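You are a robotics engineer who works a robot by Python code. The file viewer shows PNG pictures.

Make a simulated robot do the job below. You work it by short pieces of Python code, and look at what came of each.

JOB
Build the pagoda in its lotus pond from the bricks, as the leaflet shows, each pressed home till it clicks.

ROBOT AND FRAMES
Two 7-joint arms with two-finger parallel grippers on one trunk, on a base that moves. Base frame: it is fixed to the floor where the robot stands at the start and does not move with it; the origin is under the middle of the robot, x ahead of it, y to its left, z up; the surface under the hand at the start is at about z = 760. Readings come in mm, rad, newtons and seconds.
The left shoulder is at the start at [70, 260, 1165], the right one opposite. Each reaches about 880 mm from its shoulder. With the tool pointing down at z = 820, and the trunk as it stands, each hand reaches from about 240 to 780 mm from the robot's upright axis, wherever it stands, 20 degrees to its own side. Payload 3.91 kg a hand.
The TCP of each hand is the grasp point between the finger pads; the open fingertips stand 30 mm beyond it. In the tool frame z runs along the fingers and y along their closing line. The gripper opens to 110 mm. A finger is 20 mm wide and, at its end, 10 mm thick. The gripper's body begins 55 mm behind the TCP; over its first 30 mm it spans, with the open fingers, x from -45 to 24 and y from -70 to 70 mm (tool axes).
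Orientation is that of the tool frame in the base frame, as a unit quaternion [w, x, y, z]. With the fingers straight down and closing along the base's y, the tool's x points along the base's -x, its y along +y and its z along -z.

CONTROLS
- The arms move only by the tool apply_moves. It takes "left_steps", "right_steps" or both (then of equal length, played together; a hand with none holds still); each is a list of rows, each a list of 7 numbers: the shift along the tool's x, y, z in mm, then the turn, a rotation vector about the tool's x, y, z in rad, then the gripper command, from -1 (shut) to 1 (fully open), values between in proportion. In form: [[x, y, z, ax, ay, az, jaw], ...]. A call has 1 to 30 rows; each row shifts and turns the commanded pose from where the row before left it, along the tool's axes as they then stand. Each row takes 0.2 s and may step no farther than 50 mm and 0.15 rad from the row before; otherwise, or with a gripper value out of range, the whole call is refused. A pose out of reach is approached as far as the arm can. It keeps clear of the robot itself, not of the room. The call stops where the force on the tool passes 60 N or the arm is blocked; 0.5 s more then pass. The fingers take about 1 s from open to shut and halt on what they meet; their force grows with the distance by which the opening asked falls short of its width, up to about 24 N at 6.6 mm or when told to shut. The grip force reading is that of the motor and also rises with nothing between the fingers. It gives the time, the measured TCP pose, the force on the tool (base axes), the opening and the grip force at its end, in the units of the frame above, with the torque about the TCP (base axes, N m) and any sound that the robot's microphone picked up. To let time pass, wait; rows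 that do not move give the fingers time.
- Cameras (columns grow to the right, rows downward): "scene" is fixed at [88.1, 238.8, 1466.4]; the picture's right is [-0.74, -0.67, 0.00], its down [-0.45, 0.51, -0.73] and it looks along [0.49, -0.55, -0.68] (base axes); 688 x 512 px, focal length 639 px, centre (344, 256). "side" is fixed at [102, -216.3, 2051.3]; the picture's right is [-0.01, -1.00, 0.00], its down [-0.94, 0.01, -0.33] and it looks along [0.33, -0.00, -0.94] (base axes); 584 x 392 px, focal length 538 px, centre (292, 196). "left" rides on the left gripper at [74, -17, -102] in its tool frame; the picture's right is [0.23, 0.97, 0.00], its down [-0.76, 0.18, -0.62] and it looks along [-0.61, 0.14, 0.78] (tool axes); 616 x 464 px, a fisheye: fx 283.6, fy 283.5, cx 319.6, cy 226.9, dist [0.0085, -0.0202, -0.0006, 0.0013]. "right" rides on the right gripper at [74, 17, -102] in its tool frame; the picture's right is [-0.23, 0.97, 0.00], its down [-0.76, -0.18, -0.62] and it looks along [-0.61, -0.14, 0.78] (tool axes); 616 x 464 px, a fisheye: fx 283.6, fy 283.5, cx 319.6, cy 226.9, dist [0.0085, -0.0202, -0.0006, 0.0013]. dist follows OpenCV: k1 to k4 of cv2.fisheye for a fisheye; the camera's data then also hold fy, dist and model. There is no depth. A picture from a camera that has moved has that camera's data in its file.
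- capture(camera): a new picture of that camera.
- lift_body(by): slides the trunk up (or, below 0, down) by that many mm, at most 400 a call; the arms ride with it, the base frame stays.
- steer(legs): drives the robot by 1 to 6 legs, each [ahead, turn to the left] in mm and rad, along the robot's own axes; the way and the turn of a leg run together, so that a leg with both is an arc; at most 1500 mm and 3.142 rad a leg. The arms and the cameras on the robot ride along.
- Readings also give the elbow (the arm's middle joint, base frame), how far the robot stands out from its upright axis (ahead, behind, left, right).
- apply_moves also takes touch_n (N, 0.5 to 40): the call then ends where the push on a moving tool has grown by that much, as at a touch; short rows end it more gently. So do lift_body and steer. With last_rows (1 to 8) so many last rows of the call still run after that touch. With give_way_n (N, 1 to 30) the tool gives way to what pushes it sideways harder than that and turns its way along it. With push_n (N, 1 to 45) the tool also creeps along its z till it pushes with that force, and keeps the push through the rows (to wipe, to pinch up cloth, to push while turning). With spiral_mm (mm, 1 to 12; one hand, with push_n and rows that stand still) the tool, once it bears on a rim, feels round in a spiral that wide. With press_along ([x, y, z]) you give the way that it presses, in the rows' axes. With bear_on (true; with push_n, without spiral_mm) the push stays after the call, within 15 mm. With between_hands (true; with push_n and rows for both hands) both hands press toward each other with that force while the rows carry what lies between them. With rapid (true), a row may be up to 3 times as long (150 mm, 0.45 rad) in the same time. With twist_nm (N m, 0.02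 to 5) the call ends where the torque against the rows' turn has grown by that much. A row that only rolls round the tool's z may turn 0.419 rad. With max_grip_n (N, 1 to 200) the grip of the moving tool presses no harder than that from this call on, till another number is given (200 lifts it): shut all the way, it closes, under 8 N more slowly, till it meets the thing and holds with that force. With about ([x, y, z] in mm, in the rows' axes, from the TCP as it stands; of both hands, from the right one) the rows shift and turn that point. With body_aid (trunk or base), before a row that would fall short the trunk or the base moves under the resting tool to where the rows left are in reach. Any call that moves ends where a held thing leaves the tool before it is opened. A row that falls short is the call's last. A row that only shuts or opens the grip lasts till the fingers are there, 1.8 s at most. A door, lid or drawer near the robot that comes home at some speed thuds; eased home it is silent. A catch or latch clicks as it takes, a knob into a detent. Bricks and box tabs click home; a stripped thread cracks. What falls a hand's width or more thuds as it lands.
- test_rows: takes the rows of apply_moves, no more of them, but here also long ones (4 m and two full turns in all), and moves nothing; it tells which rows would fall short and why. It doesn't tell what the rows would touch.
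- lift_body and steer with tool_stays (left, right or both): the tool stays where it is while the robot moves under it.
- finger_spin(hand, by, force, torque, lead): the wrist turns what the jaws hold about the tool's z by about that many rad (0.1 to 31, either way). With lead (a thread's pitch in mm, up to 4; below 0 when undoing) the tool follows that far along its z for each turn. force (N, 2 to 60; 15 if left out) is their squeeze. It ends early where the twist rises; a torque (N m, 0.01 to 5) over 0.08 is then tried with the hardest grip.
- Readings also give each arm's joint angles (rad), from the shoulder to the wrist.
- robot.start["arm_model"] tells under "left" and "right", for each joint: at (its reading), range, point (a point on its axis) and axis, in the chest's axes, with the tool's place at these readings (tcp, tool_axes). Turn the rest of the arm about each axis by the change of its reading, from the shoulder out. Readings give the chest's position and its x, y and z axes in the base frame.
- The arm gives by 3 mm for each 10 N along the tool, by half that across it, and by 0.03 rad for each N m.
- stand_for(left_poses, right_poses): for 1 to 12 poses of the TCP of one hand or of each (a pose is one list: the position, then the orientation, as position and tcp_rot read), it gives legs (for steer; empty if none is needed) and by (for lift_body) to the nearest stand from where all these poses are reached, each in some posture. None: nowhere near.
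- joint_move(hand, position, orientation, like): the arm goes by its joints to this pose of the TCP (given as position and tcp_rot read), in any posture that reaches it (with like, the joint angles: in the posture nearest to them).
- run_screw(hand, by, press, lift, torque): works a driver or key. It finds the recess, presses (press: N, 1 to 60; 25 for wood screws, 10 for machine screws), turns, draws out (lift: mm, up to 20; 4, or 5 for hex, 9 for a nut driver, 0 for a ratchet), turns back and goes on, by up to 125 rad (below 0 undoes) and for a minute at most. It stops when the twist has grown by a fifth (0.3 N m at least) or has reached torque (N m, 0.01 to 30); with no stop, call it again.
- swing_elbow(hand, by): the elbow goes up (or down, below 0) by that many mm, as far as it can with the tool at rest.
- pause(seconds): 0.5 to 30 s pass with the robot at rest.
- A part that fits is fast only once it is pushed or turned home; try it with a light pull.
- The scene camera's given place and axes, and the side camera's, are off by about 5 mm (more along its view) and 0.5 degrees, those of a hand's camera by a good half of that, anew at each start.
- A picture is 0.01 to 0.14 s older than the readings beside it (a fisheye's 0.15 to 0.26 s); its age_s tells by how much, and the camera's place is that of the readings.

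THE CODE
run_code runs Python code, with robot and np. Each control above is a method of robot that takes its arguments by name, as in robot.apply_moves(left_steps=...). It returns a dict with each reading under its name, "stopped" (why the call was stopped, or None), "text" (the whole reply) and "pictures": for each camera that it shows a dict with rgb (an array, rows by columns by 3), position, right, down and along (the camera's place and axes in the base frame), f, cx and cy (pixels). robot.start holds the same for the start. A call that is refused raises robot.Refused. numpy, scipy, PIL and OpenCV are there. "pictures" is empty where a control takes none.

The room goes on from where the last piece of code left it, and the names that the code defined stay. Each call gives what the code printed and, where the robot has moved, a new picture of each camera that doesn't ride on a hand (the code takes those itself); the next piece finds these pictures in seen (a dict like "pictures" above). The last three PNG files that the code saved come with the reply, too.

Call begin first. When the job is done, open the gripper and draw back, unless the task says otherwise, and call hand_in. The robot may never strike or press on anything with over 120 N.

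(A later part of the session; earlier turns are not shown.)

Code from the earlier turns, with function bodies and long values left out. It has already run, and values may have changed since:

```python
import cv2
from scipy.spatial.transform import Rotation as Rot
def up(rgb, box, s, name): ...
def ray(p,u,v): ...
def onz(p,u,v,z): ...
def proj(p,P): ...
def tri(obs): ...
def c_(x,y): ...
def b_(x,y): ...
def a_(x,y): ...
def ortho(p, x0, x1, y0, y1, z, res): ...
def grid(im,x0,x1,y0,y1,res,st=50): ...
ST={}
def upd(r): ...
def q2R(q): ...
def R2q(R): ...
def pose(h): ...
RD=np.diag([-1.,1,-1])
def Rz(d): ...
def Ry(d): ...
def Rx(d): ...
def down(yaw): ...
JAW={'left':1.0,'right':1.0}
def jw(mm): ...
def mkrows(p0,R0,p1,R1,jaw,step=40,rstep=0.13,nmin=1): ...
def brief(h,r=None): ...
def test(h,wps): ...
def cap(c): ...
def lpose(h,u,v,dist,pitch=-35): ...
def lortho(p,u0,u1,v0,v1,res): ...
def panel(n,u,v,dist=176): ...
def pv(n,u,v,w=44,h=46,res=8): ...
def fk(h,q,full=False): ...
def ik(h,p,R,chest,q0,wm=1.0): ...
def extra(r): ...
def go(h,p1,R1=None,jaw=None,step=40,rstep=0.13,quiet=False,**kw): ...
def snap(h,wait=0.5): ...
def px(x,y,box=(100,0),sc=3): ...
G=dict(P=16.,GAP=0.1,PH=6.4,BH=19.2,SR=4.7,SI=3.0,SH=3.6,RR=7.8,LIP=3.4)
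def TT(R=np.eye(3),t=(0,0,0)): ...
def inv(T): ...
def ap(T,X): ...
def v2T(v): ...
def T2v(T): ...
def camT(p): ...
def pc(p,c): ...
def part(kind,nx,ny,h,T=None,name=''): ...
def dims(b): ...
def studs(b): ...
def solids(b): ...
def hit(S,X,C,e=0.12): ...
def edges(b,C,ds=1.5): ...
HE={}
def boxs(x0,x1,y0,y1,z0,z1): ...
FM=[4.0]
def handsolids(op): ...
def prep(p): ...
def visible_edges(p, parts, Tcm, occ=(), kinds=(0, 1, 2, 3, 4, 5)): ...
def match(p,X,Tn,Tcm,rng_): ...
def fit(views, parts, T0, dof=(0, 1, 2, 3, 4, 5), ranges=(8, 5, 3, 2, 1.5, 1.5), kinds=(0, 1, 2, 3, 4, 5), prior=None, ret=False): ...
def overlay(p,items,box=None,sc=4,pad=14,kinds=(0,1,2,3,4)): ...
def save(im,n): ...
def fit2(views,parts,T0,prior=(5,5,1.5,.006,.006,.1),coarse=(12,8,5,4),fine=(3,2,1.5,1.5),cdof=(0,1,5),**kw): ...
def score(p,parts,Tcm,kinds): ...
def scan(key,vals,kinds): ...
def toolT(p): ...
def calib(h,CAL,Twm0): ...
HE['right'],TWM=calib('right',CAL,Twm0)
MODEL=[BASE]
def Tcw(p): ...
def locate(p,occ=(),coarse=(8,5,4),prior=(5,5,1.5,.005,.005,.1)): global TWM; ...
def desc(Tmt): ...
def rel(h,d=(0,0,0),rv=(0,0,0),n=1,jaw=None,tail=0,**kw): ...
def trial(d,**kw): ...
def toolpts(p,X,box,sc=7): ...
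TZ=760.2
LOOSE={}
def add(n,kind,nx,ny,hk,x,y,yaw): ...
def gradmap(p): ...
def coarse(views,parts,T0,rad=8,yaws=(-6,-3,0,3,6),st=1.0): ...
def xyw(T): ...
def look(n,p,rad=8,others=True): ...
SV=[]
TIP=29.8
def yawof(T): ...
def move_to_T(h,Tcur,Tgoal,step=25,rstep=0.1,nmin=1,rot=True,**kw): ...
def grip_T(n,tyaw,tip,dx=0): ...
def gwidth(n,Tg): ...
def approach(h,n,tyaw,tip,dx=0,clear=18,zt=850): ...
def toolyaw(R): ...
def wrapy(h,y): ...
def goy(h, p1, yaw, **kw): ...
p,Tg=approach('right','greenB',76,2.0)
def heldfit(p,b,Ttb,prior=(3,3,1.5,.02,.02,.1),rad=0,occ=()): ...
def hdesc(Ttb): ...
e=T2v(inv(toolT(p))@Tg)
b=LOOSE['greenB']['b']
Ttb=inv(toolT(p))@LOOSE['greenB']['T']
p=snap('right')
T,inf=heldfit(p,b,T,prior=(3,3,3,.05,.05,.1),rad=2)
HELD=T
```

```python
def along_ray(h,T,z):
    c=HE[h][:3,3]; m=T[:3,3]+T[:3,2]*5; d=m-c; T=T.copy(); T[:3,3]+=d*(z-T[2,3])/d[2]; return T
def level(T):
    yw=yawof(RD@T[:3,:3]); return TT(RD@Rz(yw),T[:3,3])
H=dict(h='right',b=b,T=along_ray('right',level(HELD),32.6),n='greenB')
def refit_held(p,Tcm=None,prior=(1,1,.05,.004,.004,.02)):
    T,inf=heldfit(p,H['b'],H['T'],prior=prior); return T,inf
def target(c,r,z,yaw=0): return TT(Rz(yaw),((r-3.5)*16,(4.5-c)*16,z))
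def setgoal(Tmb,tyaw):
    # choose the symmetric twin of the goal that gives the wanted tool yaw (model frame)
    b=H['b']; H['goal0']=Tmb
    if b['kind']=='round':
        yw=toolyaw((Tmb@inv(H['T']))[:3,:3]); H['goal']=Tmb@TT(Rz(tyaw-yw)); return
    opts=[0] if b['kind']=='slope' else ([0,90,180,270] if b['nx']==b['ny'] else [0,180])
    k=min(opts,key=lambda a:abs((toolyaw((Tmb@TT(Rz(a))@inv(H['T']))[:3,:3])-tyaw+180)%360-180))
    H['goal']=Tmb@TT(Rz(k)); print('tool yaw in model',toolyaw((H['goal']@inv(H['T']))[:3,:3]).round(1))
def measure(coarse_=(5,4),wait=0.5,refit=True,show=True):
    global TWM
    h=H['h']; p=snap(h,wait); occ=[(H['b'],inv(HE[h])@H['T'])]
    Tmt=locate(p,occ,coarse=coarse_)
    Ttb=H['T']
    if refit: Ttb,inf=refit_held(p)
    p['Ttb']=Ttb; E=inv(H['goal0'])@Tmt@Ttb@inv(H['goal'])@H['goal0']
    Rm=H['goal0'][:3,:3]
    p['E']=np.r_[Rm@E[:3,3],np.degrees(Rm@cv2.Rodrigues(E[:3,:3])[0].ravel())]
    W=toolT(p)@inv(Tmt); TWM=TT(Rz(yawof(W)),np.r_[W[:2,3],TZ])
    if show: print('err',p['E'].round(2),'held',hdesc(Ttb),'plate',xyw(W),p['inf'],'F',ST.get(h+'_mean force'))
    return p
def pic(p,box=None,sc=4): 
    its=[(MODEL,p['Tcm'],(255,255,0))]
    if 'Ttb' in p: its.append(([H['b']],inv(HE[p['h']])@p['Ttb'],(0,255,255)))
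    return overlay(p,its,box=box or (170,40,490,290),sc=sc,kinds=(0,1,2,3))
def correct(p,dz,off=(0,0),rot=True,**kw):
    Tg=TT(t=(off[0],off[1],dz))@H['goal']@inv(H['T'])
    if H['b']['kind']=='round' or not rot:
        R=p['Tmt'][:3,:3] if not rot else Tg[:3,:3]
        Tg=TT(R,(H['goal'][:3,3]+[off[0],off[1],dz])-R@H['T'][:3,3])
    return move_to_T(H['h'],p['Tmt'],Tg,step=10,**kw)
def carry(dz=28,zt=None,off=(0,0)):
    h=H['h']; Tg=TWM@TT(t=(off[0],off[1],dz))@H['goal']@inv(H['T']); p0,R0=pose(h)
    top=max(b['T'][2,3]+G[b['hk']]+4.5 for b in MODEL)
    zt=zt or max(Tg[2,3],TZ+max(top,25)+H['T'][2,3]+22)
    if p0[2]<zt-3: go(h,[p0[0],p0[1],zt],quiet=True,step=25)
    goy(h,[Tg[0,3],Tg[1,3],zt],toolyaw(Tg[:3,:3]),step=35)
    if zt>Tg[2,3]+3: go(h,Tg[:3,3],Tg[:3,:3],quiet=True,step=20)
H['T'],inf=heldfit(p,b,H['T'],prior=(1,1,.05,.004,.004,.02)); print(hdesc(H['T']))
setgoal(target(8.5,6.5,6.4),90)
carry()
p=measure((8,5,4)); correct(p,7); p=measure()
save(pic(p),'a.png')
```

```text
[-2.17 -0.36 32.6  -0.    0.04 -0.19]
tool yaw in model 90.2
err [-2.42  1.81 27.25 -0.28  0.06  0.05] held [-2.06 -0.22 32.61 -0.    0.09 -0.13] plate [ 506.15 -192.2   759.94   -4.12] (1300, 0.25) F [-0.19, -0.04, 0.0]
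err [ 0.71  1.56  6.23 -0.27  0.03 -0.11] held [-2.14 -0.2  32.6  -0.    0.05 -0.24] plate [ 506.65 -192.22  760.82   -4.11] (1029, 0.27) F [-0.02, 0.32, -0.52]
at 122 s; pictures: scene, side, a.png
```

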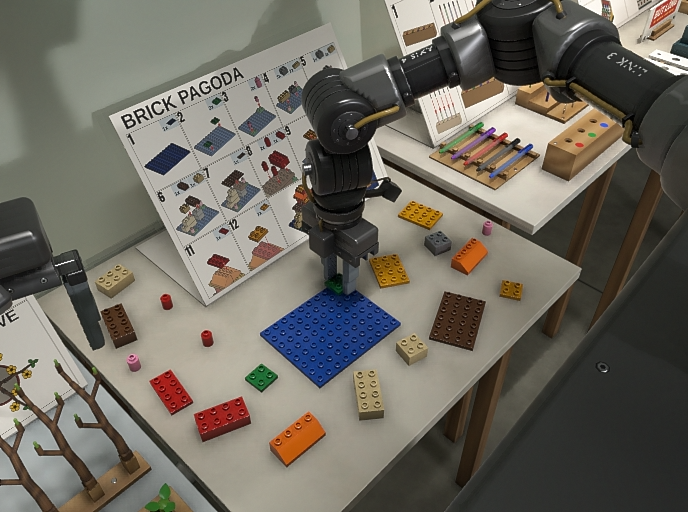

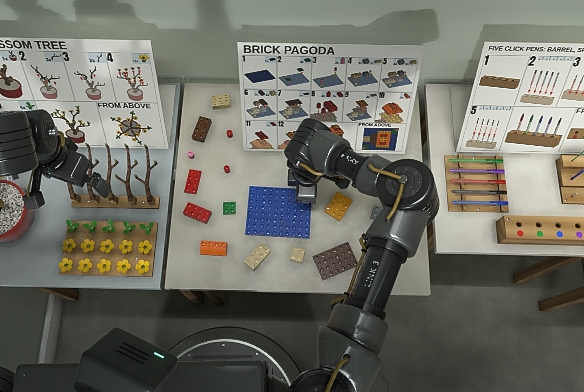

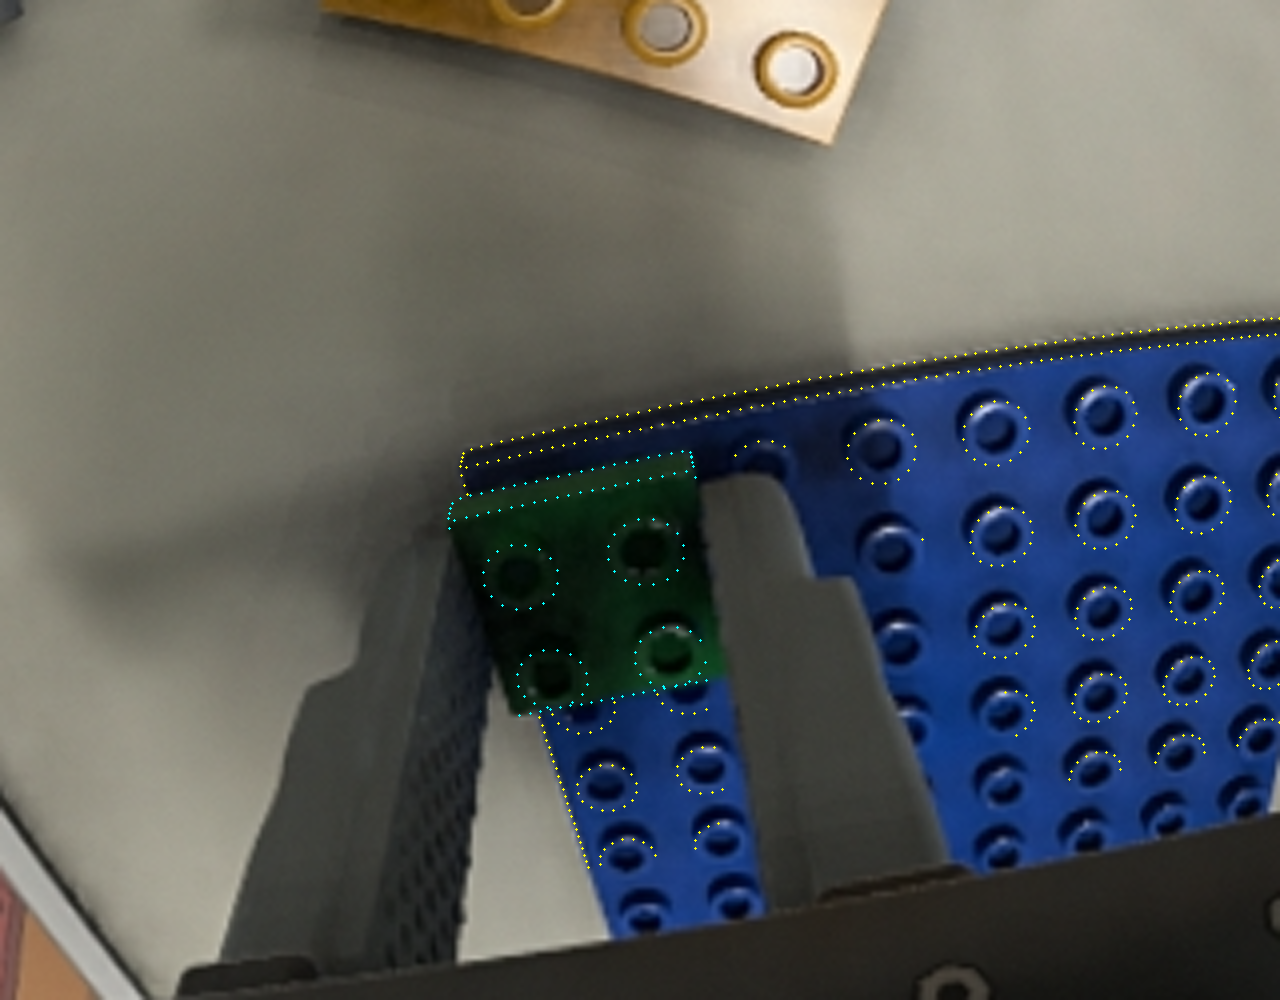

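```python
def shift_m(p,d,rv=(0,0,0),n=1,**kw):
    # shift given in model axes
    R=p['Tmt'][:3,:3]; return rel(H['h'],R.T@np.array(d,float),R.T@np.array(rv,float),n=n,**kw)
def settle(p,dz=6.5,off=(0,0),k=3):
    want=np.array([off[0],off[1],dz]); es=[p['E'][:3]-want]
    for i in range(k):
        c=np.mean(es,0); rv=-np.radians(p['E'][3:])*(np.abs(p['E'][3:])>0.12)
        if H['b']['kind']=='round':
            rv=-cv2.Rodrigues(p['Tmt'][:3,:3]@down(toolyaw(p['Tmt'][:3,:3])).T)[0].ravel()
        if i>0: rv=rv*(np.abs(rv)>np.radians(0.25))
        # turn about the brick, not the TCP
        lever=p['Tmt'][:3,:3]@H['T'][:3,3]
        shift_m(p,-c-np.cross(rv,lever),rv); es=[e-c for e in es]
        p=measure((4,)); es.append(p['E'][:3]-want)
    p['c']=np.mean(es,0); print('mean err',p['c'].round(2)); return p
p=settle(p)
c=p['c']; shift_m(p,(-c[0],-c[1],0))
shift_m(p,(0,0,-8),n=8,touch_n=2.5); brief('right')
p=measure((4,),wait=1.0); save(pic(p,box=(230,110,420,260),sc=6),'a.png')
```

```text
err [-0.07 -0.36  6.1   0.42  0.1  -0.02] held [-2.14 -0.19 32.6  -0.    0.05 -0.16] plate [ 507.37 -192.02  760.38   -4.12] (1010, 0.29) F [0.07, -0.01, 0.38]
err [-0.01 -0.78  6.67 -0.23  0.08 -0.14] held [-2.13 -0.19 32.6  -0.    0.07 -0.25] plate [ 507.   -191.46  760.55   -4.07] (1018, 0.29) F [0.14, -0.32, -0.19]
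err [-0.61 -0.07  6.47 -0.26  0.07 -0.05] held [-2.14 -0.18 32.6  -0.    0.06 -0.17] plate [ 506.32 -191.92  759.88   -4.07] (1012, 0.29) F [0.12, -0.11, -0.07]
mean err [-0.15 -0.02 -0.01]
   >> stopped in row 5 (right hand): the force on the tool changed by as much as was asked; the commanded pose now lies on the row's line, as far along as the tool got
right t 127.1 p [ 549.8 -263.1  802.5] rpy [ 0.    0.   86.03] F [0.0, 0.0, 0.1] T [0.05, 0.02, 0.01] open 31.1 gf 23.6 stop stopped in row 5 (right hand): the force on the tool changed by as much as was asked; the commanded pose now lies on the row's line, as far along as the tool got {}
err [-0.49 -0.77  3.78 -0.24  0.01 -0.08] held [-2.25 -0.24 32.61 -0.    0.07 -0.29] plate [ 506.82 -191.79  760.01   -4.21] (980, 0.3) F [-0.17, -0.22, 0.53]
at 128 s; pictures: scene, side, a.png
```

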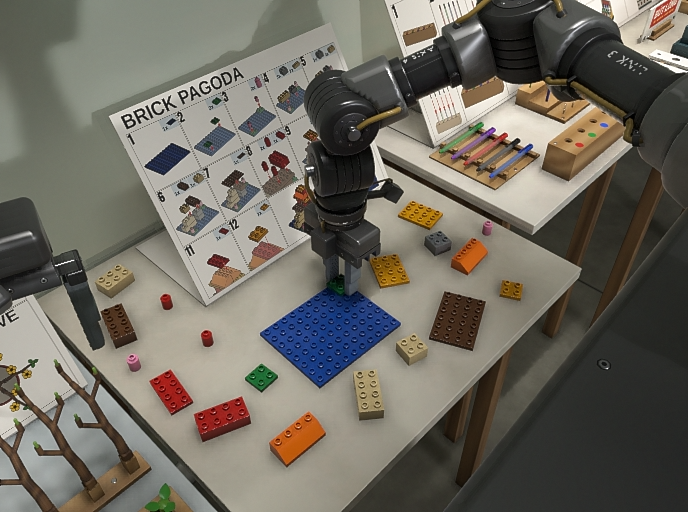

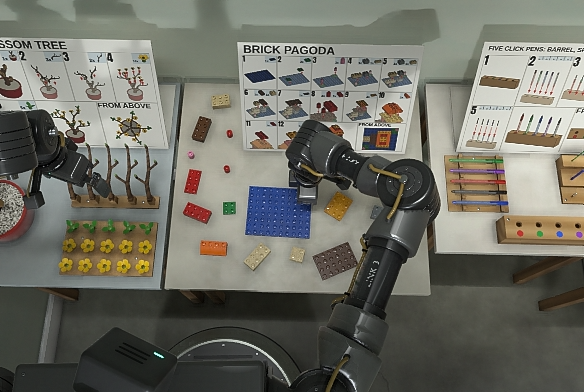

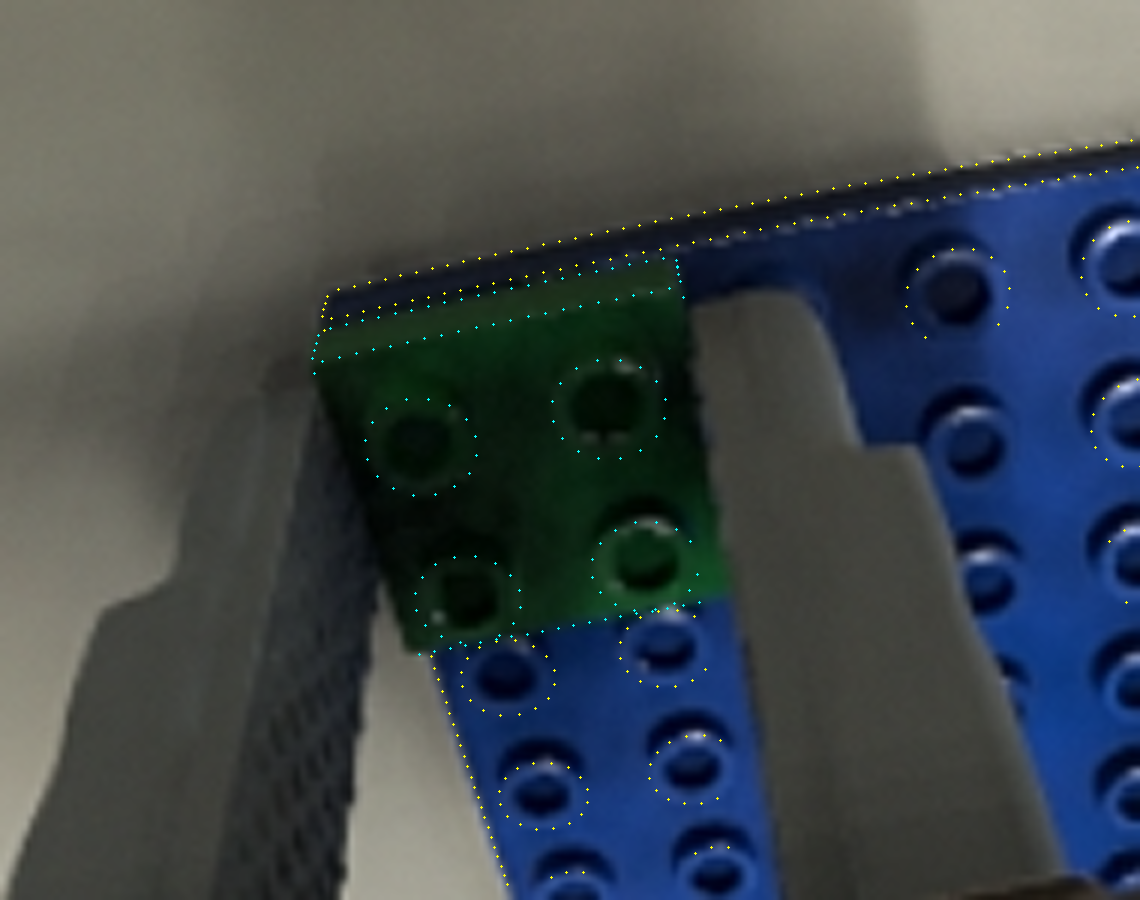

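```python
def sound(r):
    return [l for l in r['text'].split('\n') if any(w in l.lower() for w in('click','sound','heard','thud','crack'))]
shift_m(p,(0.3,0.5,-0.5)); p=measure((4,),wait=0.8)
for i in range(3):
    shift_m(p,(0,0,-1.2)); p=measure((4,),wait=0.8)
print(ST['right_ft_torque'])
save(pic(p,box=(230,110,420,260),sc=6),'a.png')
```

```text
err [ 0.27 -0.05  3.48 -0.21  0.06  0.04] held [-2.22 -0.19 32.6   0.    0.06 -0.16] plate [ 507.15 -191.76  760.25   -4.19] (981, 0.29) F [-0.08, -0.19, 0.08]
err [ 0.05  0.23  3.09 -0.2   0.01  0.07] held [-2.21 -0.2  32.6   0.    0.06 -0.21] plate [ 506.97 -193.34  760.7    -4.31] (975, 0.29) F [0.53, 0.47, 2.08]
err [ 0.07  0.23  2.77 -0.3  -0.05  0.04] held [-2.18 -0.22 32.6  -0.    0.06 -0.14] plate [ 506.51 -192.36  759.97   -4.26] (982, 0.29) F [1.12, -0.81, 4.82]
err [ 0.03  0.3   2.53 -0.23 -0.18  0.02] held [-2.22 -0.22 32.6   0.    0.05 -0.16] plate [ 506.   -191.96  759.82   -4.21] (966, 0.29) F [2.13, -1.02, 6.78]
[-0.01, -0.06, -0.01]
at 133 s; pictures: scene, side, a.png
```

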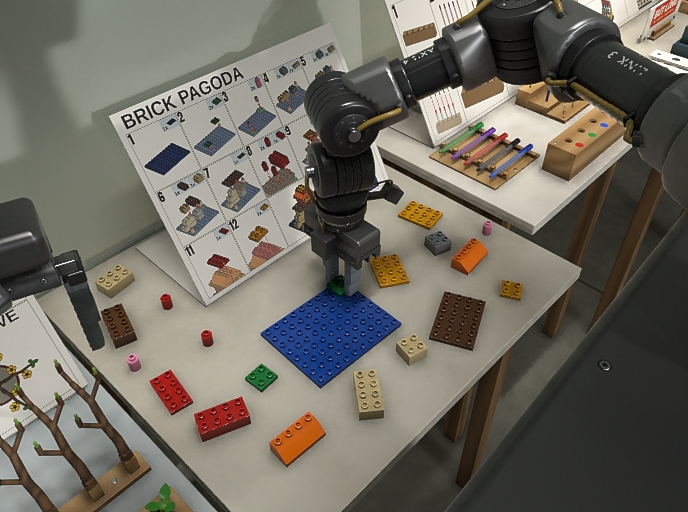

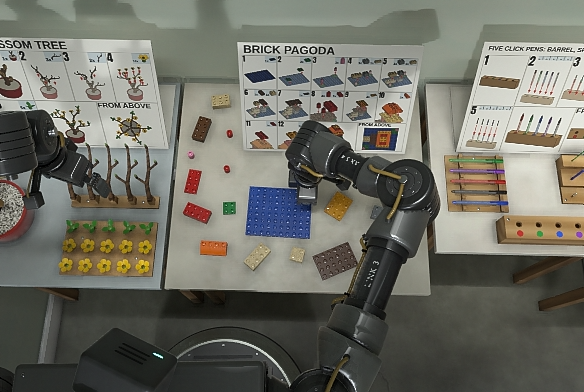

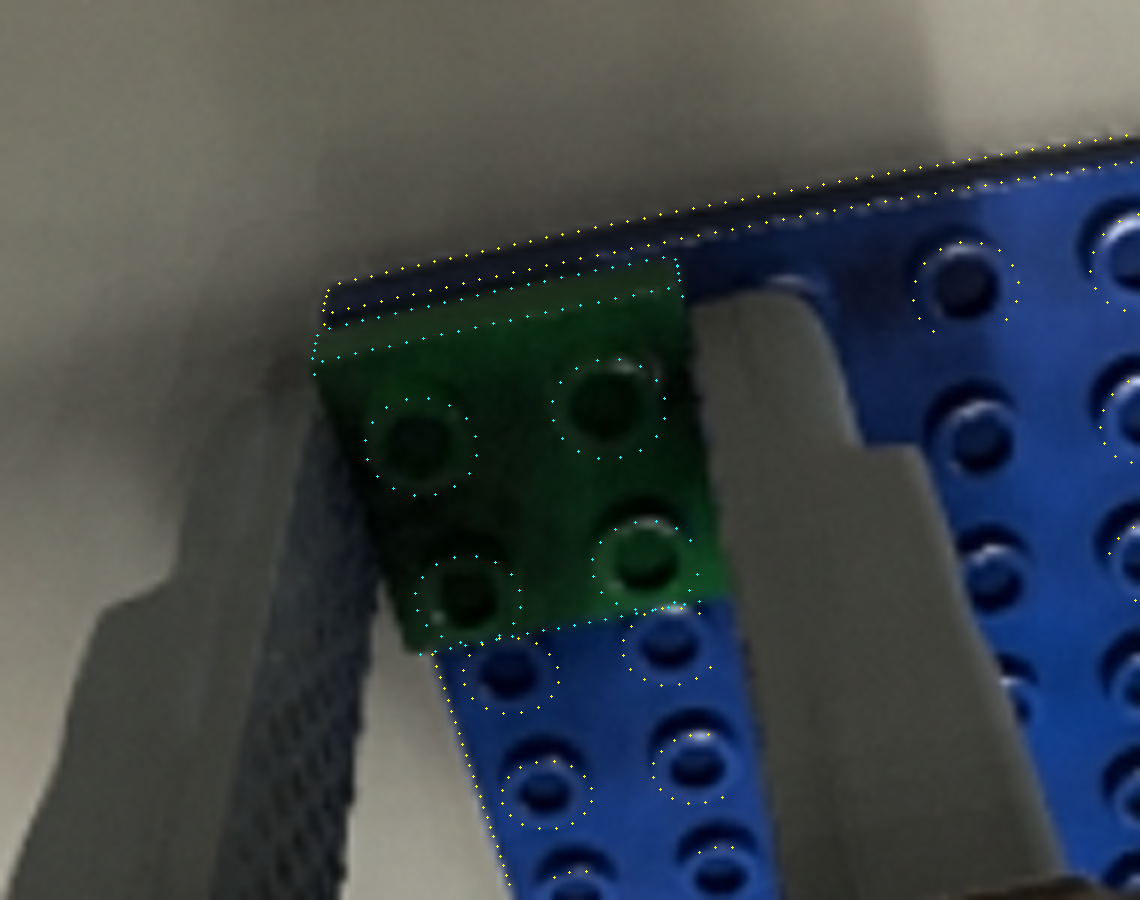

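```python
for i in range(3):
    r=shift_m(p,(0,0,-1.8),n=2); p=measure((4,),wait=0.8); print(ST['right_ft_torque'])
    if sound(r): break
save(pic(p,box=(230,110,420,260),sc=6),'a.png')
```

```text
err [ 0.03  0.3   2.34 -0.35 -0.16  0.01] held [-2.2  -0.21 32.6   0.    0.06 -0.15] plate [ 506.02 -191.91  759.76   -4.24] (955, 0.3) F [1.3, -2.06, 9.36]
[-0.07, -0.05, -0.02]
err [ 0.07  0.42  1.2  -0.18  0.09 -0.13] held [-2.29 -0.24 32.6  -0.    0.05 -0.31] plate [ 505.33 -192.6   760.03   -4.22] (959, 0.3) F [0.03, -1.18, 10.62]
[0.0, 0.12, 0.0]
err [ 0.07  0.41  1.19 -0.19  0.1  -0.07] held [-2.28 -0.24 32.6  -0.    0.05 -0.26] plate [ 505.37 -192.61  760.04   -4.22] (966, 0.31) F [-0.1, -2.2, 13.98]
[-0.01, 0.13, -0.04]
at 137 s; pictures: scene, side, a.png
```

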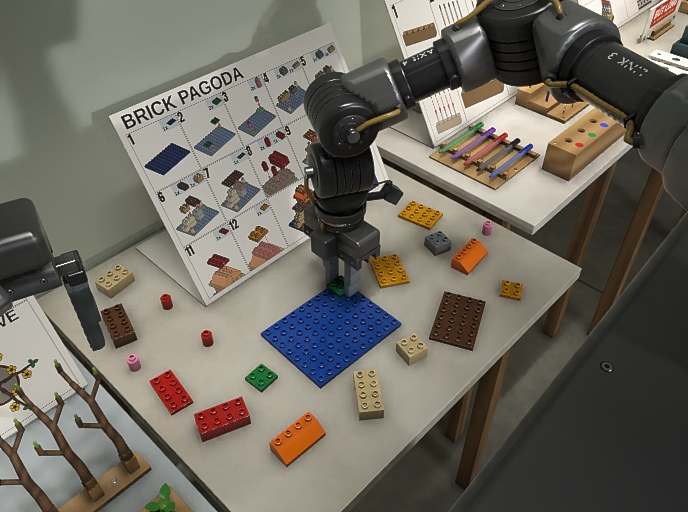

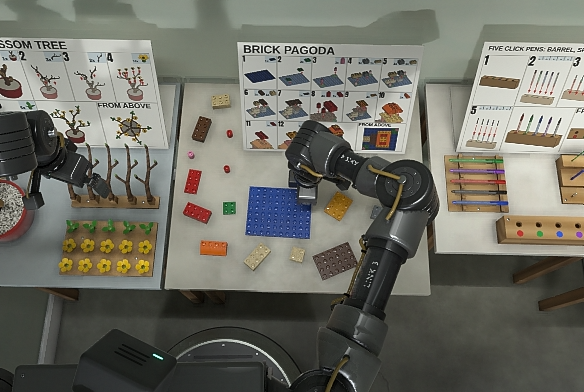

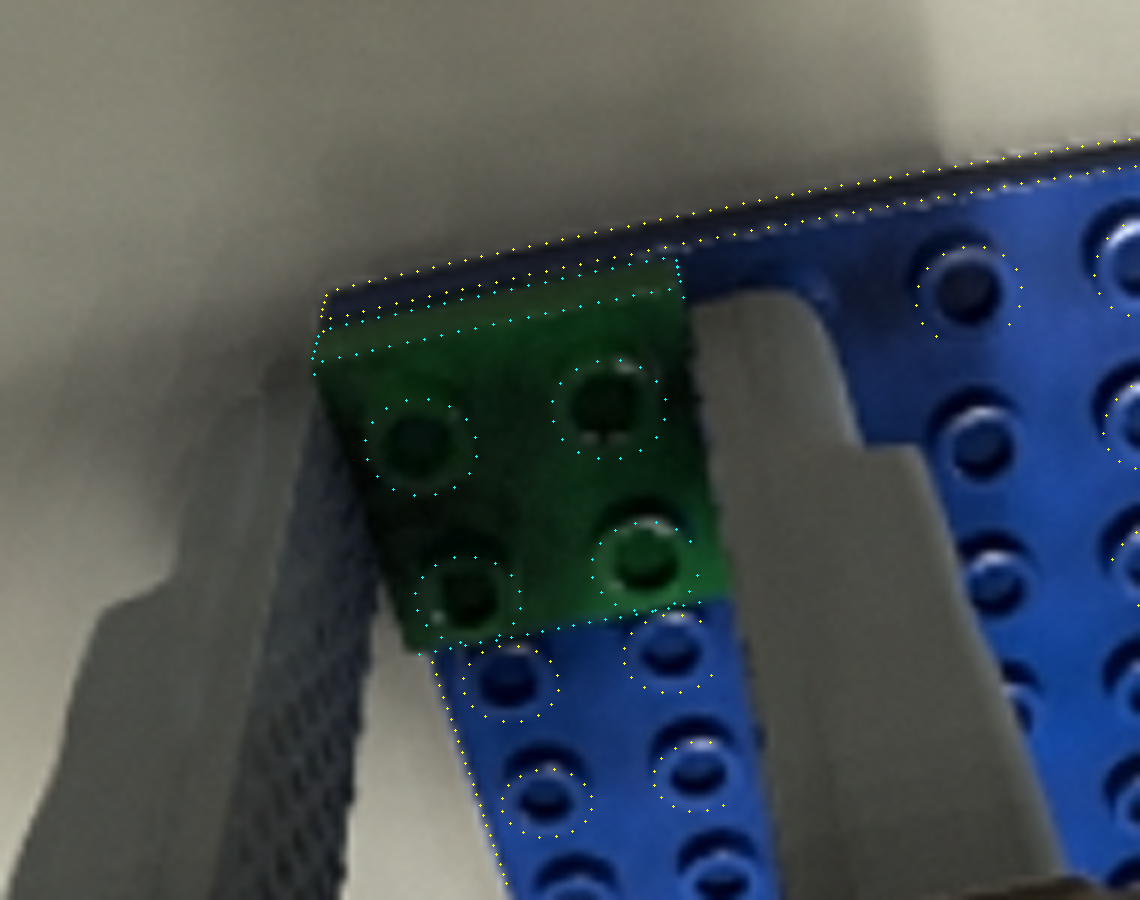

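```python
SOUNDS=[]
def upd(r):
    for k,v in r.items():
        if k not in('pictures',): ST[k]=v
    for l in r.get('text','').split('\n'):
        if any(w in l.lower() for w in('click','sound','heard','thud','crack','microphone')): SOUNDS.append((r.get('t'),l)); print('   ** ',l)
    return r
_known=('t','left_position','left_tcp_rot','left_ft_force','left_ft_torque','left_opening','left_grasp_force','left_joint angles','left_elbow','right_position','right_tcp_rot','right_ft_force','right_ft_torque','right_opening','right_grasp_force','right_joint angles','right_elbow','trunk travel left (down, up)','robot x, y, heading','stands out','chest position','chest axes','left_mean force','right_mean force')
def extra(r):
    for l in r['text'].split('\n'):
        if l.split(':')[0] not in _known and 'allow a turn' not in l and l.strip() and 'click' not in l:
            print('   >>',l.replace("the force on the tool changed by as much as was asked; the commanded pose now lies on the row's line, as far along as the tool got",'touch'))
def brief(h,r=None):
    p,R=pose(h); e=Rot.from_matrix(R@RD.T).as_euler('xyz',degrees=True)
    print(h,'t',ST['t'],'p',p.round(1),'rpy',e.round(1),'F',ST[h+'_ft_force'],'T',ST[h+'_ft_torque'],'open',ST[h+'_opening'],'gf',ST[h+'_grasp_force'])
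print([k for k in ST if k not in _known])
shift_m(p,(0,0,4.5),n=2); p=measure((4,))
rel('right',jaw=jw(42),tail=2); p=measure((4,)); brief('right')
rel('right',(0,0,-14),n=3); rel('right',jaw=jw(6),tail=2); brief('right')
p=snap('right'); Tmt=locate(p,coarse=(4,)); print(desc(Tmt))
save(pic(p,box=(230,110,420,260),sc=6),'a.png')
```

```text
['stopped', 'text', 'arm_model', "right joints allow a turn about the tool's z of", 'right hand out of reach, approached as far as the arm can', 'stopped in row 10 (right hand)', "left joints allow a turn about the tool's z of", 'stopped in row 6 (right hand)', 'stopped in row 5 (right hand)']
err [-0.05  2.92  1.26 -0.05 -0.04 -0.11] held [-2.29 -0.26 32.6  -0.    0.05 -0.31] plate [ 506.27 -193.3   759.75   -4.2 ] (876, 0.52) F [-0.02, -1.1, 4.7]
err [-0.03  2.88  1.32 -0.04 -0.02 -0.24] held [-2.41  0.21 32.6   0.01  0.04 -0.39] plate [ 505.77 -193.37  759.74   -4.16] (845, 0.54) F [-0.49, 0.45, 0.81]
right t 140.3 p [ 548.9 -260.7  800.4] rpy [ 0.1  0.1 85.9] F [0.1, 0.5, 0.5] T [0.05, -0.01, -0.02] open 42.1 gf 0.0
right t 142.6 p [ 548.8 -262.9  812.8] rpy [ 0.1  0.1 85.9] F [0.3, 0.6, 0.0] T [-0.02, 0.02, 0.0] open 6.1 gf 0.1
[ 48.23 -64.34  52.98  -0.14  -0.13  90.07]
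at 143 s; pictures: scene, side, a.png
```

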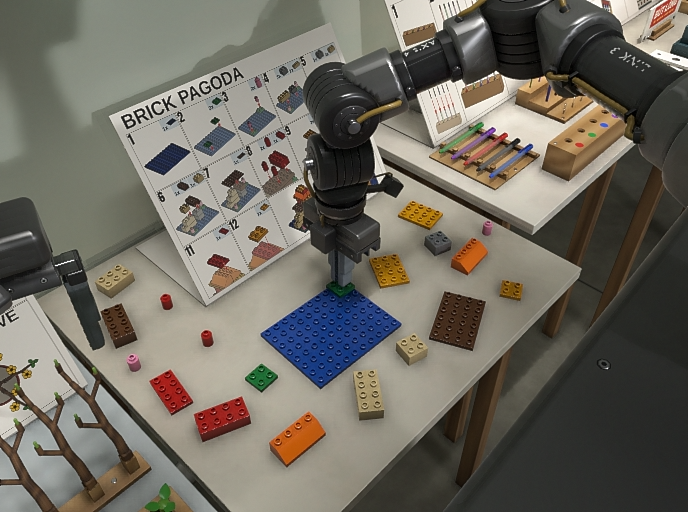

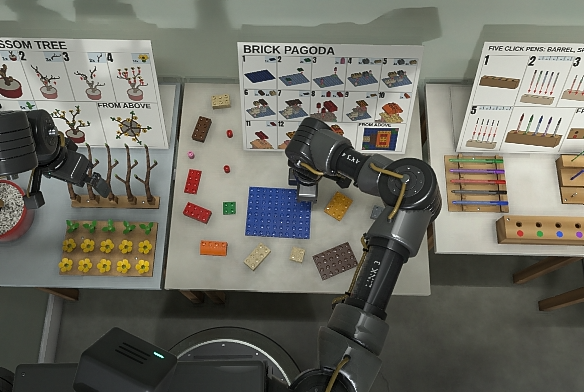

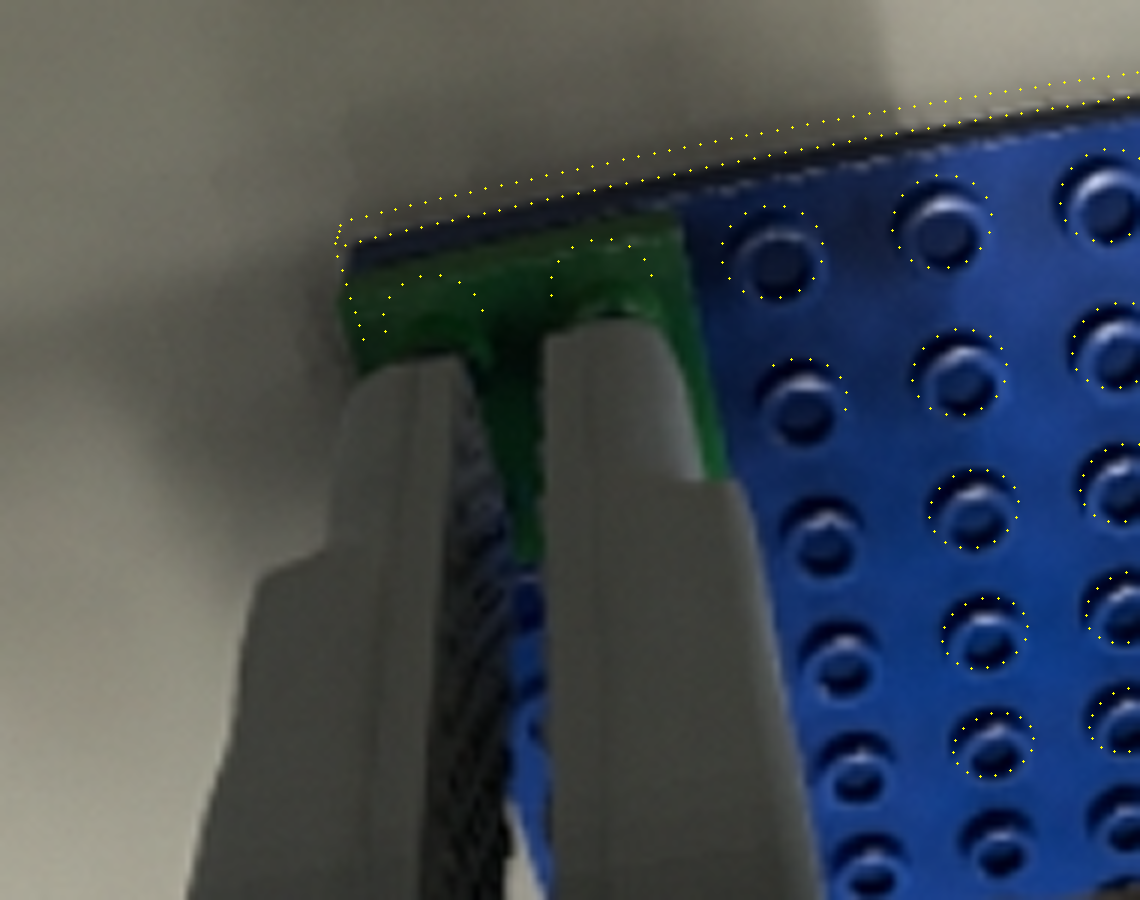

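```python
def locate(p,occ=(),coarse_=None,rad=4,prior=(3,3,1.5,.005,.005,.05),model=None,**kw):
    model=model or MODEL; v=[(p,np.eye(4),occ)]; T0=Tcw(p)@TWM
    for rad_,yaws in ((rad,(0,)),(7,(-2,-1,0,1,2))):
        T=coarse(v,model,T0,rad_,yaws,st=0.7 if rad_<5 else 1.0)
        T,inf=fit(v,model,T,ranges=(2.5,2,1.5,1.5),prior=prior)
        if inf['med']<0.4: break
    p['Tcm']=T; p['inf']=(inf['n'],round(inf['med'],2)); p['Tmt']=inv(T)@inv(HE[p['h']])
    return p['Tmt']
def placed(n,T=None):
    b=dict(LOOSE[n]['b']); b['T']=H['goal0'].copy() if T is None else T; MODEL.append(b); return b
placed('greenB')
Tmt=locate(p); print(desc(Tmt),p['inf'])
shift_m(p,(48-Tmt[0,3],-64-Tmt[1,3],0))
rel('right',(0,0,12),n=12,touch_n=3); p=snap('right',0.8); print(desc(locate(p)),p['inf'],ST['right_mean force'])
for i in range(8):
    r=rel('right',(0,0,2),n=2); p=snap('right',0.8); print(desc(locate(p)),p['inf'],ST['right_mean force'])
    if SOUNDS or ST['right_mean force'][2]>28: break
print(r['text'])
```

```text
[ 48.86 -66.58  53.37   0.05   0.15  90.12] (1176, 0.29)
   >> stopped in row 6 (right hand): touch
[ 47.9  -63.92  48.7    0.08   0.16  90.11] (1181, 0.28) [-0.33, -0.15, 0.56]
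[ 47.9  -63.9   48.66   0.06   0.15  90.11] (1183, 0.29) [-0.43, -0.73, 5.03]
[ 47.86 -63.85  48.56  -0.     0.18  90.08] (1183, 0.29) [-1.15, -1.08, 9.12]
   **  heard: click
[ 47.81 -63.98  46.79  -0.01   0.1   90.  ] (1173, 0.31) [-1.08, -1.49, 10.4]
t: 149.9
left_position: [470.9, 189.8, 1108.3]
left_tcp_rot: [0.002, 0.174, 0.985, 0.001]
left_ft_force: [0.6, 0.0, -0.9]
left_ft_torque: [0.01, -0.03, 0.03]
left_opening: 110.0
left_grasp_force: 0.0
left_joint angles: [2.34, 0.438, -2.009, 1.946, -1.243, 0.607, 2.674]
left_elbow: [333.0, 395.7, 1401.8]
right_position: [547.5, -259.6, 807.1]
right_tcp_rot: [0.0, -0.681, 0.732, 0.0]
right_ft_force: [-0.9, -2.2, 10.0]
right_ft_torque: [-0.07, 0.02, -0.05]
right_opening: 5.9
right_grasp_force: 0.4
right_joint angles: [1.595, 0.529, -1.977, 1.573, -1.18, 0.021, 1.114]
right_elbow: [413.3, -425.0, 1163.1]
right joints allow a turn about the tool's z of: [1.92, -4.189]
trunk travel left (down, up): [-676.0, 264.0]
robot x, y, heading: [-2.1, 0.6, -0.002]
stands out: [606.0, 284.0, 469.0, 507.0]
chest position: [-1.2, -0.4, 1166.8]
chest axes: [[1.0, 0.0, 0.0009], [0.0, 1.0, -0.0003], [-0.0009, 0.0003, 1.0]]
heard: click
at 151 s; pictures: scene, side
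```

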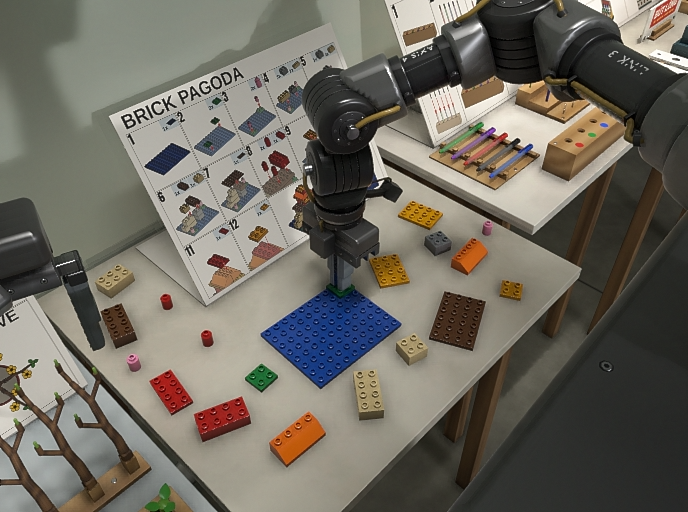

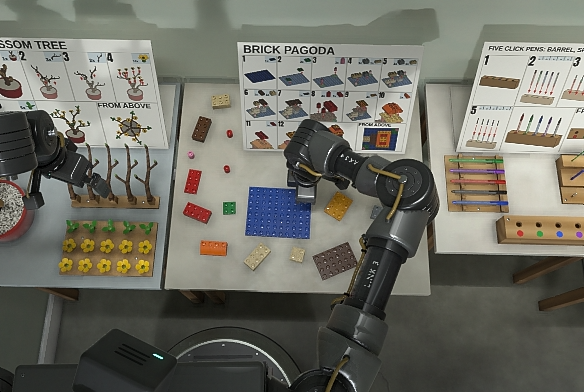

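```python
def pick(h,n,tyaw,tip,dx=0,clear=18,zt=850,lift=45,grip=None):
    global H
    p,Tg=approach(h,n,tyaw,tip,dx,clear,zt); b=LOOSE[n]['b']; fl=(3,3,3,.005,.005,.1)
    e=T2v(inv(toolT(p))@Tg)
    rel(h,(e[0],e[1],0),e[3:])
    r=rel(h,(0,0,max(tip,5)+5),n=int(max(tip,5)+5),touch_n=2.5); assert r['stopped'],'no touch'
    p=snap(h); zt_=toolT(p)[2,3]-TZ-TIP; assert abs(zt_)<2.5,('touch at',zt_)
    look(n,p,3); Ttb=inv(toolT(p))@LOOSE[n]['T']
    T,inf=heldfit(p,b,Ttb,prior=fl); z0=T[2,3]; print('touch',round(zt_,2),hdesc(T),round(inf['med'],2))
    T=along_ray(h,T,TIP)
    rel(h,(T[0,3]+dx,T[1,3]+0.3,-tip)); p=snap(h)
    T[:3,3]=(-dx,-0.3,z0+tip)
    T,inf=heldfit(p,b,T,prior=(3,3,1,.005,.005,.1),rad=3); up_=T[2,3]-z0; up2=toolT(p)[2,3]-TZ-TIP
    print('up',hdesc(T),round(inf['med'],2),'rise by fit',round(up_,2),'by reading',round(up2,2))
    w=[.25,.4,.35] if b['kind']!='round' else [.5,.15,.35]
    z=TIP+w[0]*(tip+0.2)+w[1]*up_+w[2]*up2
    kw=dict(max_grip_n=grip) if grip else {}
    rel(h,jaw=-1,tail=2,**kw); op=ST[h+'_opening']; assert abs(op-gwidth(n,Tg))<3.5,('opening',op)
    rel(h,(0,0,-lift),n=4); p=snap(h)
    T2,inf=heldfit(p,b,T,prior=(3,3,3,.05,.05,.1),rad=2); print('lifted',hdesc(T2),round(inf['med'],2),'open',ST[h+'_opening'])
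    T3,inf=heldfit(p,b,along_ray(h,level(T2),z),prior=(1,1,.05,.004,.004,.02)); print('held',hdesc(T3),round(inf['med'],2))
    H=dict(h=h,b=b,T=T3,n=n); H['pic']=overlay(p,[([b],inv(HE[h])@T3,(0,255,255))],sc=5,pad=25)
    return p
def measure(_=None,wait=0.5,refit=True,show=True):
    global TWM
    h=H['h']; p=snap(h,wait); occ=[(H['b'],inv(HE[h])@H['T'])]
    Tmt=locate(p,occ); Ttb=H['T']
    if refit: Ttb,inf=refit_held(p)
    p['Ttb']=Ttb; E=inv(H['goal0'])@Tmt@Ttb@inv(H['goal'])@H['goal0']; Rm=H['goal0'][:3,:3]
    p['E']=np.r_[Rm@E[:3,3],np.degrees(Rm@cv2.Rodrigues(E[:3,:3])[0].ravel())]
    W=toolT(p)@inv(Tmt)
    if p['inf'][1]<0.42: TWM=TT(Rz(yawof(W)),np.r_[W[:2,3],TZ])
    if show: print('err',p['E'].round(2),'held',hdesc(Ttb)[[0,1,5]],'plate',xyw(W).round(1),p['inf'],'F',ST.get(h+'_mean force'))
    return p
def align(dz=6.8,off=(0,0),k=2,hover=28):
    carry(hover,off=off); p=measure(); correct(p,dz+1,off); p=measure(); return settle(p,dz,off,k)
rel('right',(0,0,-30),n=3)
pick('right','greenA',92,2.3); save(H['pic'],'b.png')
setgoal(target(0.5,0.5,6.4),90)
p=align(); save(pic(p),'a.png')
```

```text
greenA seen [518.18 -66.15 760.2    1.92] 268 0.21
greenA seen [518.56 -67.22 760.2    2.04] 255 0.34
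err [ 0.7  -2.84  2.16] [-0.07  0.01 -0.32]
   >> stopped in row 6 (right hand): touch
touch -0.78 [-0.99 -0.57 30.83  0.08  0.07 -0.37] 0.18
up [-0.78  0.13 33.11  0.09  0.05 -0.25] 0.19 rise by fit 2.28 by reading 2.36
lifted [-0.97 -0.53 33.17  0.34  0.15 -0.35] 0.19 open 30.9
held [-0.5  -0.37 32.17  0.    0.04 -0.21] 0.26
tool yaw in model 90.2
err [ 0.   -1.24 26.97 -0.13  0.03 -0.1 ] held [-0.41 -0.44 -0.14] plate [ 506.  -191.   759.7   -4.3] (2504, 0.23) F [0.15, 0.55, 0.16]
err [-0.75 -0.29  8.08 -0.1   0.06  0.06] held [-0.41 -0.44  0.04] plate [ 505.2 -191.4  760.2   -4.2] (2335, 0.25) F [0.18, -0.26, 0.01]
err [ 0.39 -1.03  6.88 -0.13  0.1  -0.21] held [-0.41 -0.36 -0.21] plate [ 505.3 -191.2  759.8   -4.2] (2374, 0.25) F [-0.11, -0.39, 0.04]
err [ 0.44  0.35  6.7  -0.1   0.1  -0.23] held [-0.4  -0.33 -0.25] plate [ 504.2 -190.8  759.4   -4.2] (2348, 0.23) F [0.05, 0.08, 0.11]
mean err [ 0.15  0.12 -0.03]
at 170 s; pictures: scene, side, b.png, a.png
```

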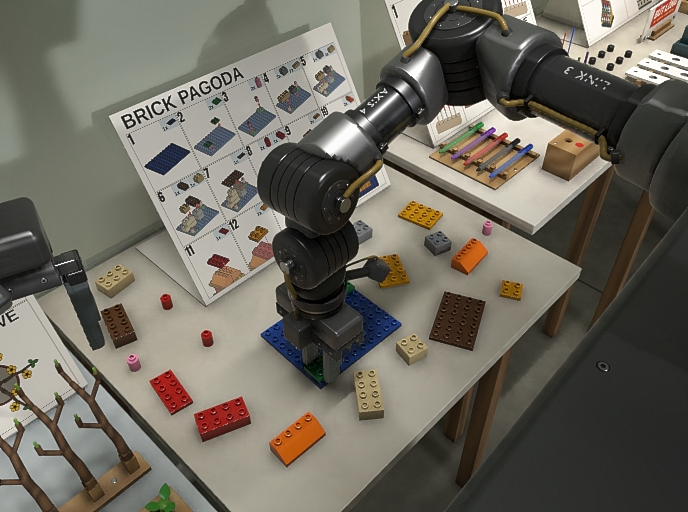

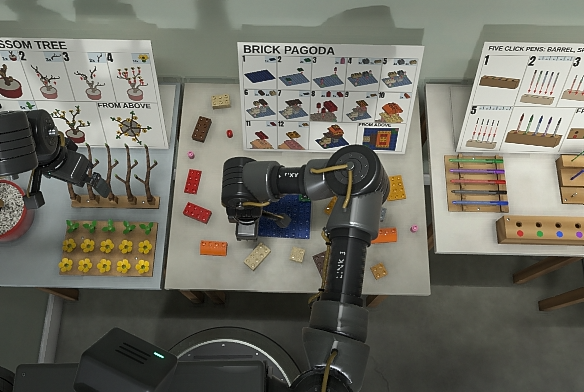

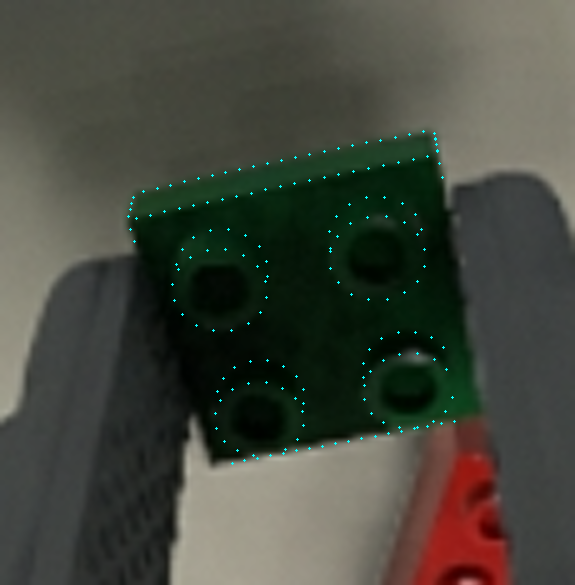

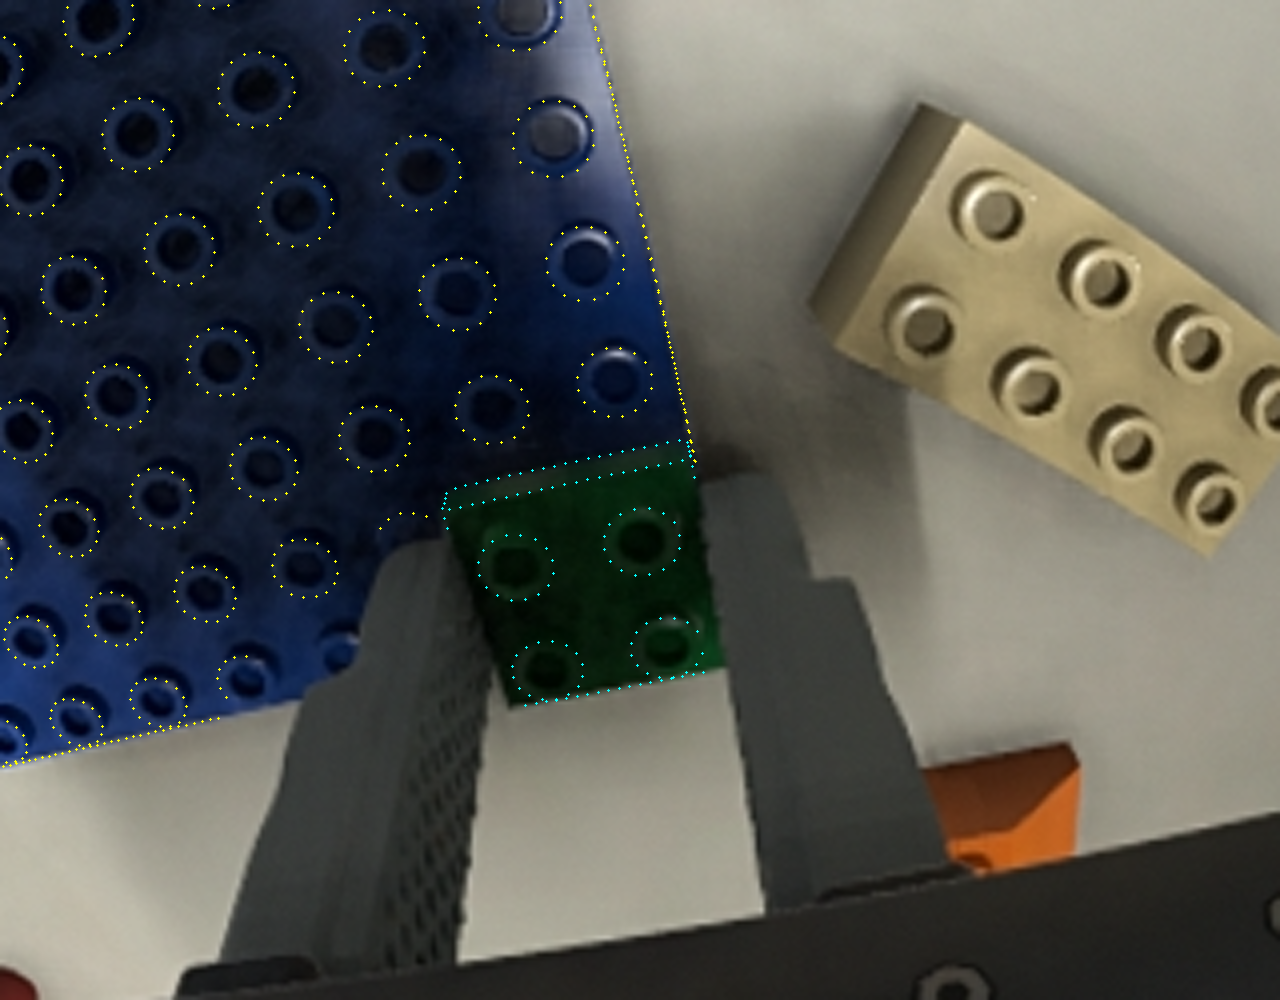

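```python
def engage(p,tries=4):
    h=H['h']; c=p.get('c',np.zeros(3))
    shift_m(p,(-c[0],-c[1],-c[2]))
    for k in range(tries):
        shift_m(p,(0,0,-7),n=7,touch_n=2.5); p=measure(wait=0.8); E=p['E']; lat=np.hypot(E[0],E[1])
        if lat<0.6 and E[2]<4.4: return p
        shift_m(p,(-0.6*E[0],-0.6*E[1],-0.4)); p=measure(wait=0.8); E=p['E']
        if np.hypot(E[0],E[1])<0.7 and E[2]<4.2: return p
        shift_m(p,(-0.5*E[0],-0.5*E[1],2.5))
    raise RuntimeError('not engaged')
def press(p,fmax,zstop=-9,st=2.0,nmax=14):
    h=H['h']; n0=len(SOUNDS)
    for i in range(nmax):
        F=ST.get(h+'_mean force',[0,0,0]); d=st
        r=shift_m(p,(0,0,-d),n=2); p=measure(wait=0.8); F=ST[h+'_mean force']
        if len(SOUNDS)>n0 or F[2]>fmax or p['E'][2]<zstop: break
        if np.hypot(*p['E'][:2])>1.2: print('off centre'); break
    p['click']=len(SOUNDS)>n0
    return p
def release(p,rise=25,extra_open=10):
    h=H['h']; F=ST[h+'_mean force']
    shift_m(p,(0,0,max(0,F[2]-2.5)*0.4),n=2)
    rel(h,jaw=jw(ST[h+'_opening']+extra_open),tail=2)
    rel(h,(0,0,-rise),n=max(2,int(rise/8)))
p=engage(p); p=press(p,12,zstop=2.1)
release(p,rise=14); placed('greenA')
def toppress(h,x,y,ztop,fmax,op=6,st=2.5,nmax=12):
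    rel(h,jaw=jw(op),tail=2); p=snap(h); Tmt=locate(p); print(desc(Tmt),p['inf'])
    R=Tmt[:3,:3]; n0=len(SOUNDS); rel(h,R.T@[x-Tmt[0,3],y-Tmt[1,3],0],n=2)
    dist=Tmt[2,3]-TIP-ztop+2
    rel(h,(0,0,dist),n=int(min(30,max(3,dist))),touch_n=3); p=snap(h,0.8); print('tip over top',(locate(p)[2,3]-TIP-ztop).round(2),p['inf'],ST[h+'_mean force'])
    for i in range(nmax):
        r=rel(h,(0,0,st),n=2); p=snap(h,0.8); print('tip over top',(locate(p)[2,3]-TIP-ztop).round(2),p['inf'],ST[h+'_mean force'])
        if len(SOUNDS)>n0 or ST[h+'_mean force'][2]>fmax: break
    return p
p=toppress('right',-48,64,12.8+4.3,22)
rel('right',(0,0,-50),n=4,jaw=jw(80)); p=snap('right'); locate(p); save(pic(p,box=(100,0,500,290),sc=3),'a.png')
```

```text
>> stopped in row 7 (right hand): touch
err [ 0.06  0.27  2.76 -0.09  0.07  0.07] held [-0.4  -0.43 -0.01] plate [ 505.4 -192.5  759.7   -4.2] (2298, 0.24) F [0.0, -0.04, -0.04]
err [ 0.09  0.27  2.71 -0.09  0.02  0.16] held [-0.39 -0.44  0.01] plate [ 504.2 -191.1  759.6   -4.4] (2332, 0.25) F [-0.22, -0.8, 5.37]
err [ 0.1   0.28  2.56 -0.16 -0.1   0.12] held [-0.39 -0.46 -0.02] plate [ 503.7 -191.   759.4   -4.4] (2307, 0.24) F [0.45, -2.43, 7.6]
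err [ 0.12  0.28  2.08 -0.11 -0.29  0.15] held [-0.39 -0.48  0.01] plate [ 504.4 -191.1  760.2   -4.3] (2303, 0.25) F [1.99, -1.62, 11.56]
[-48.46  64.38  54.    -0.12  -0.05  90.19] (2531, 0.25)
   >> stopped in row 7 (right hand): touch
tip over top 2.55 (2460, 0.23) [-0.1, -0.39, 0.64]
tip over top 2.45 (2481, 0.24) [1.5, -0.38, 5.24]
tip over top 1.54 (2510, 0.25) [-0.87, -1.09, 10.69]
   **  heard: click
tip over top -0.17 (2469, 0.23) [-1.08, -1.52, 11.0]
at 191 s; pictures: scene, side, a.png
```

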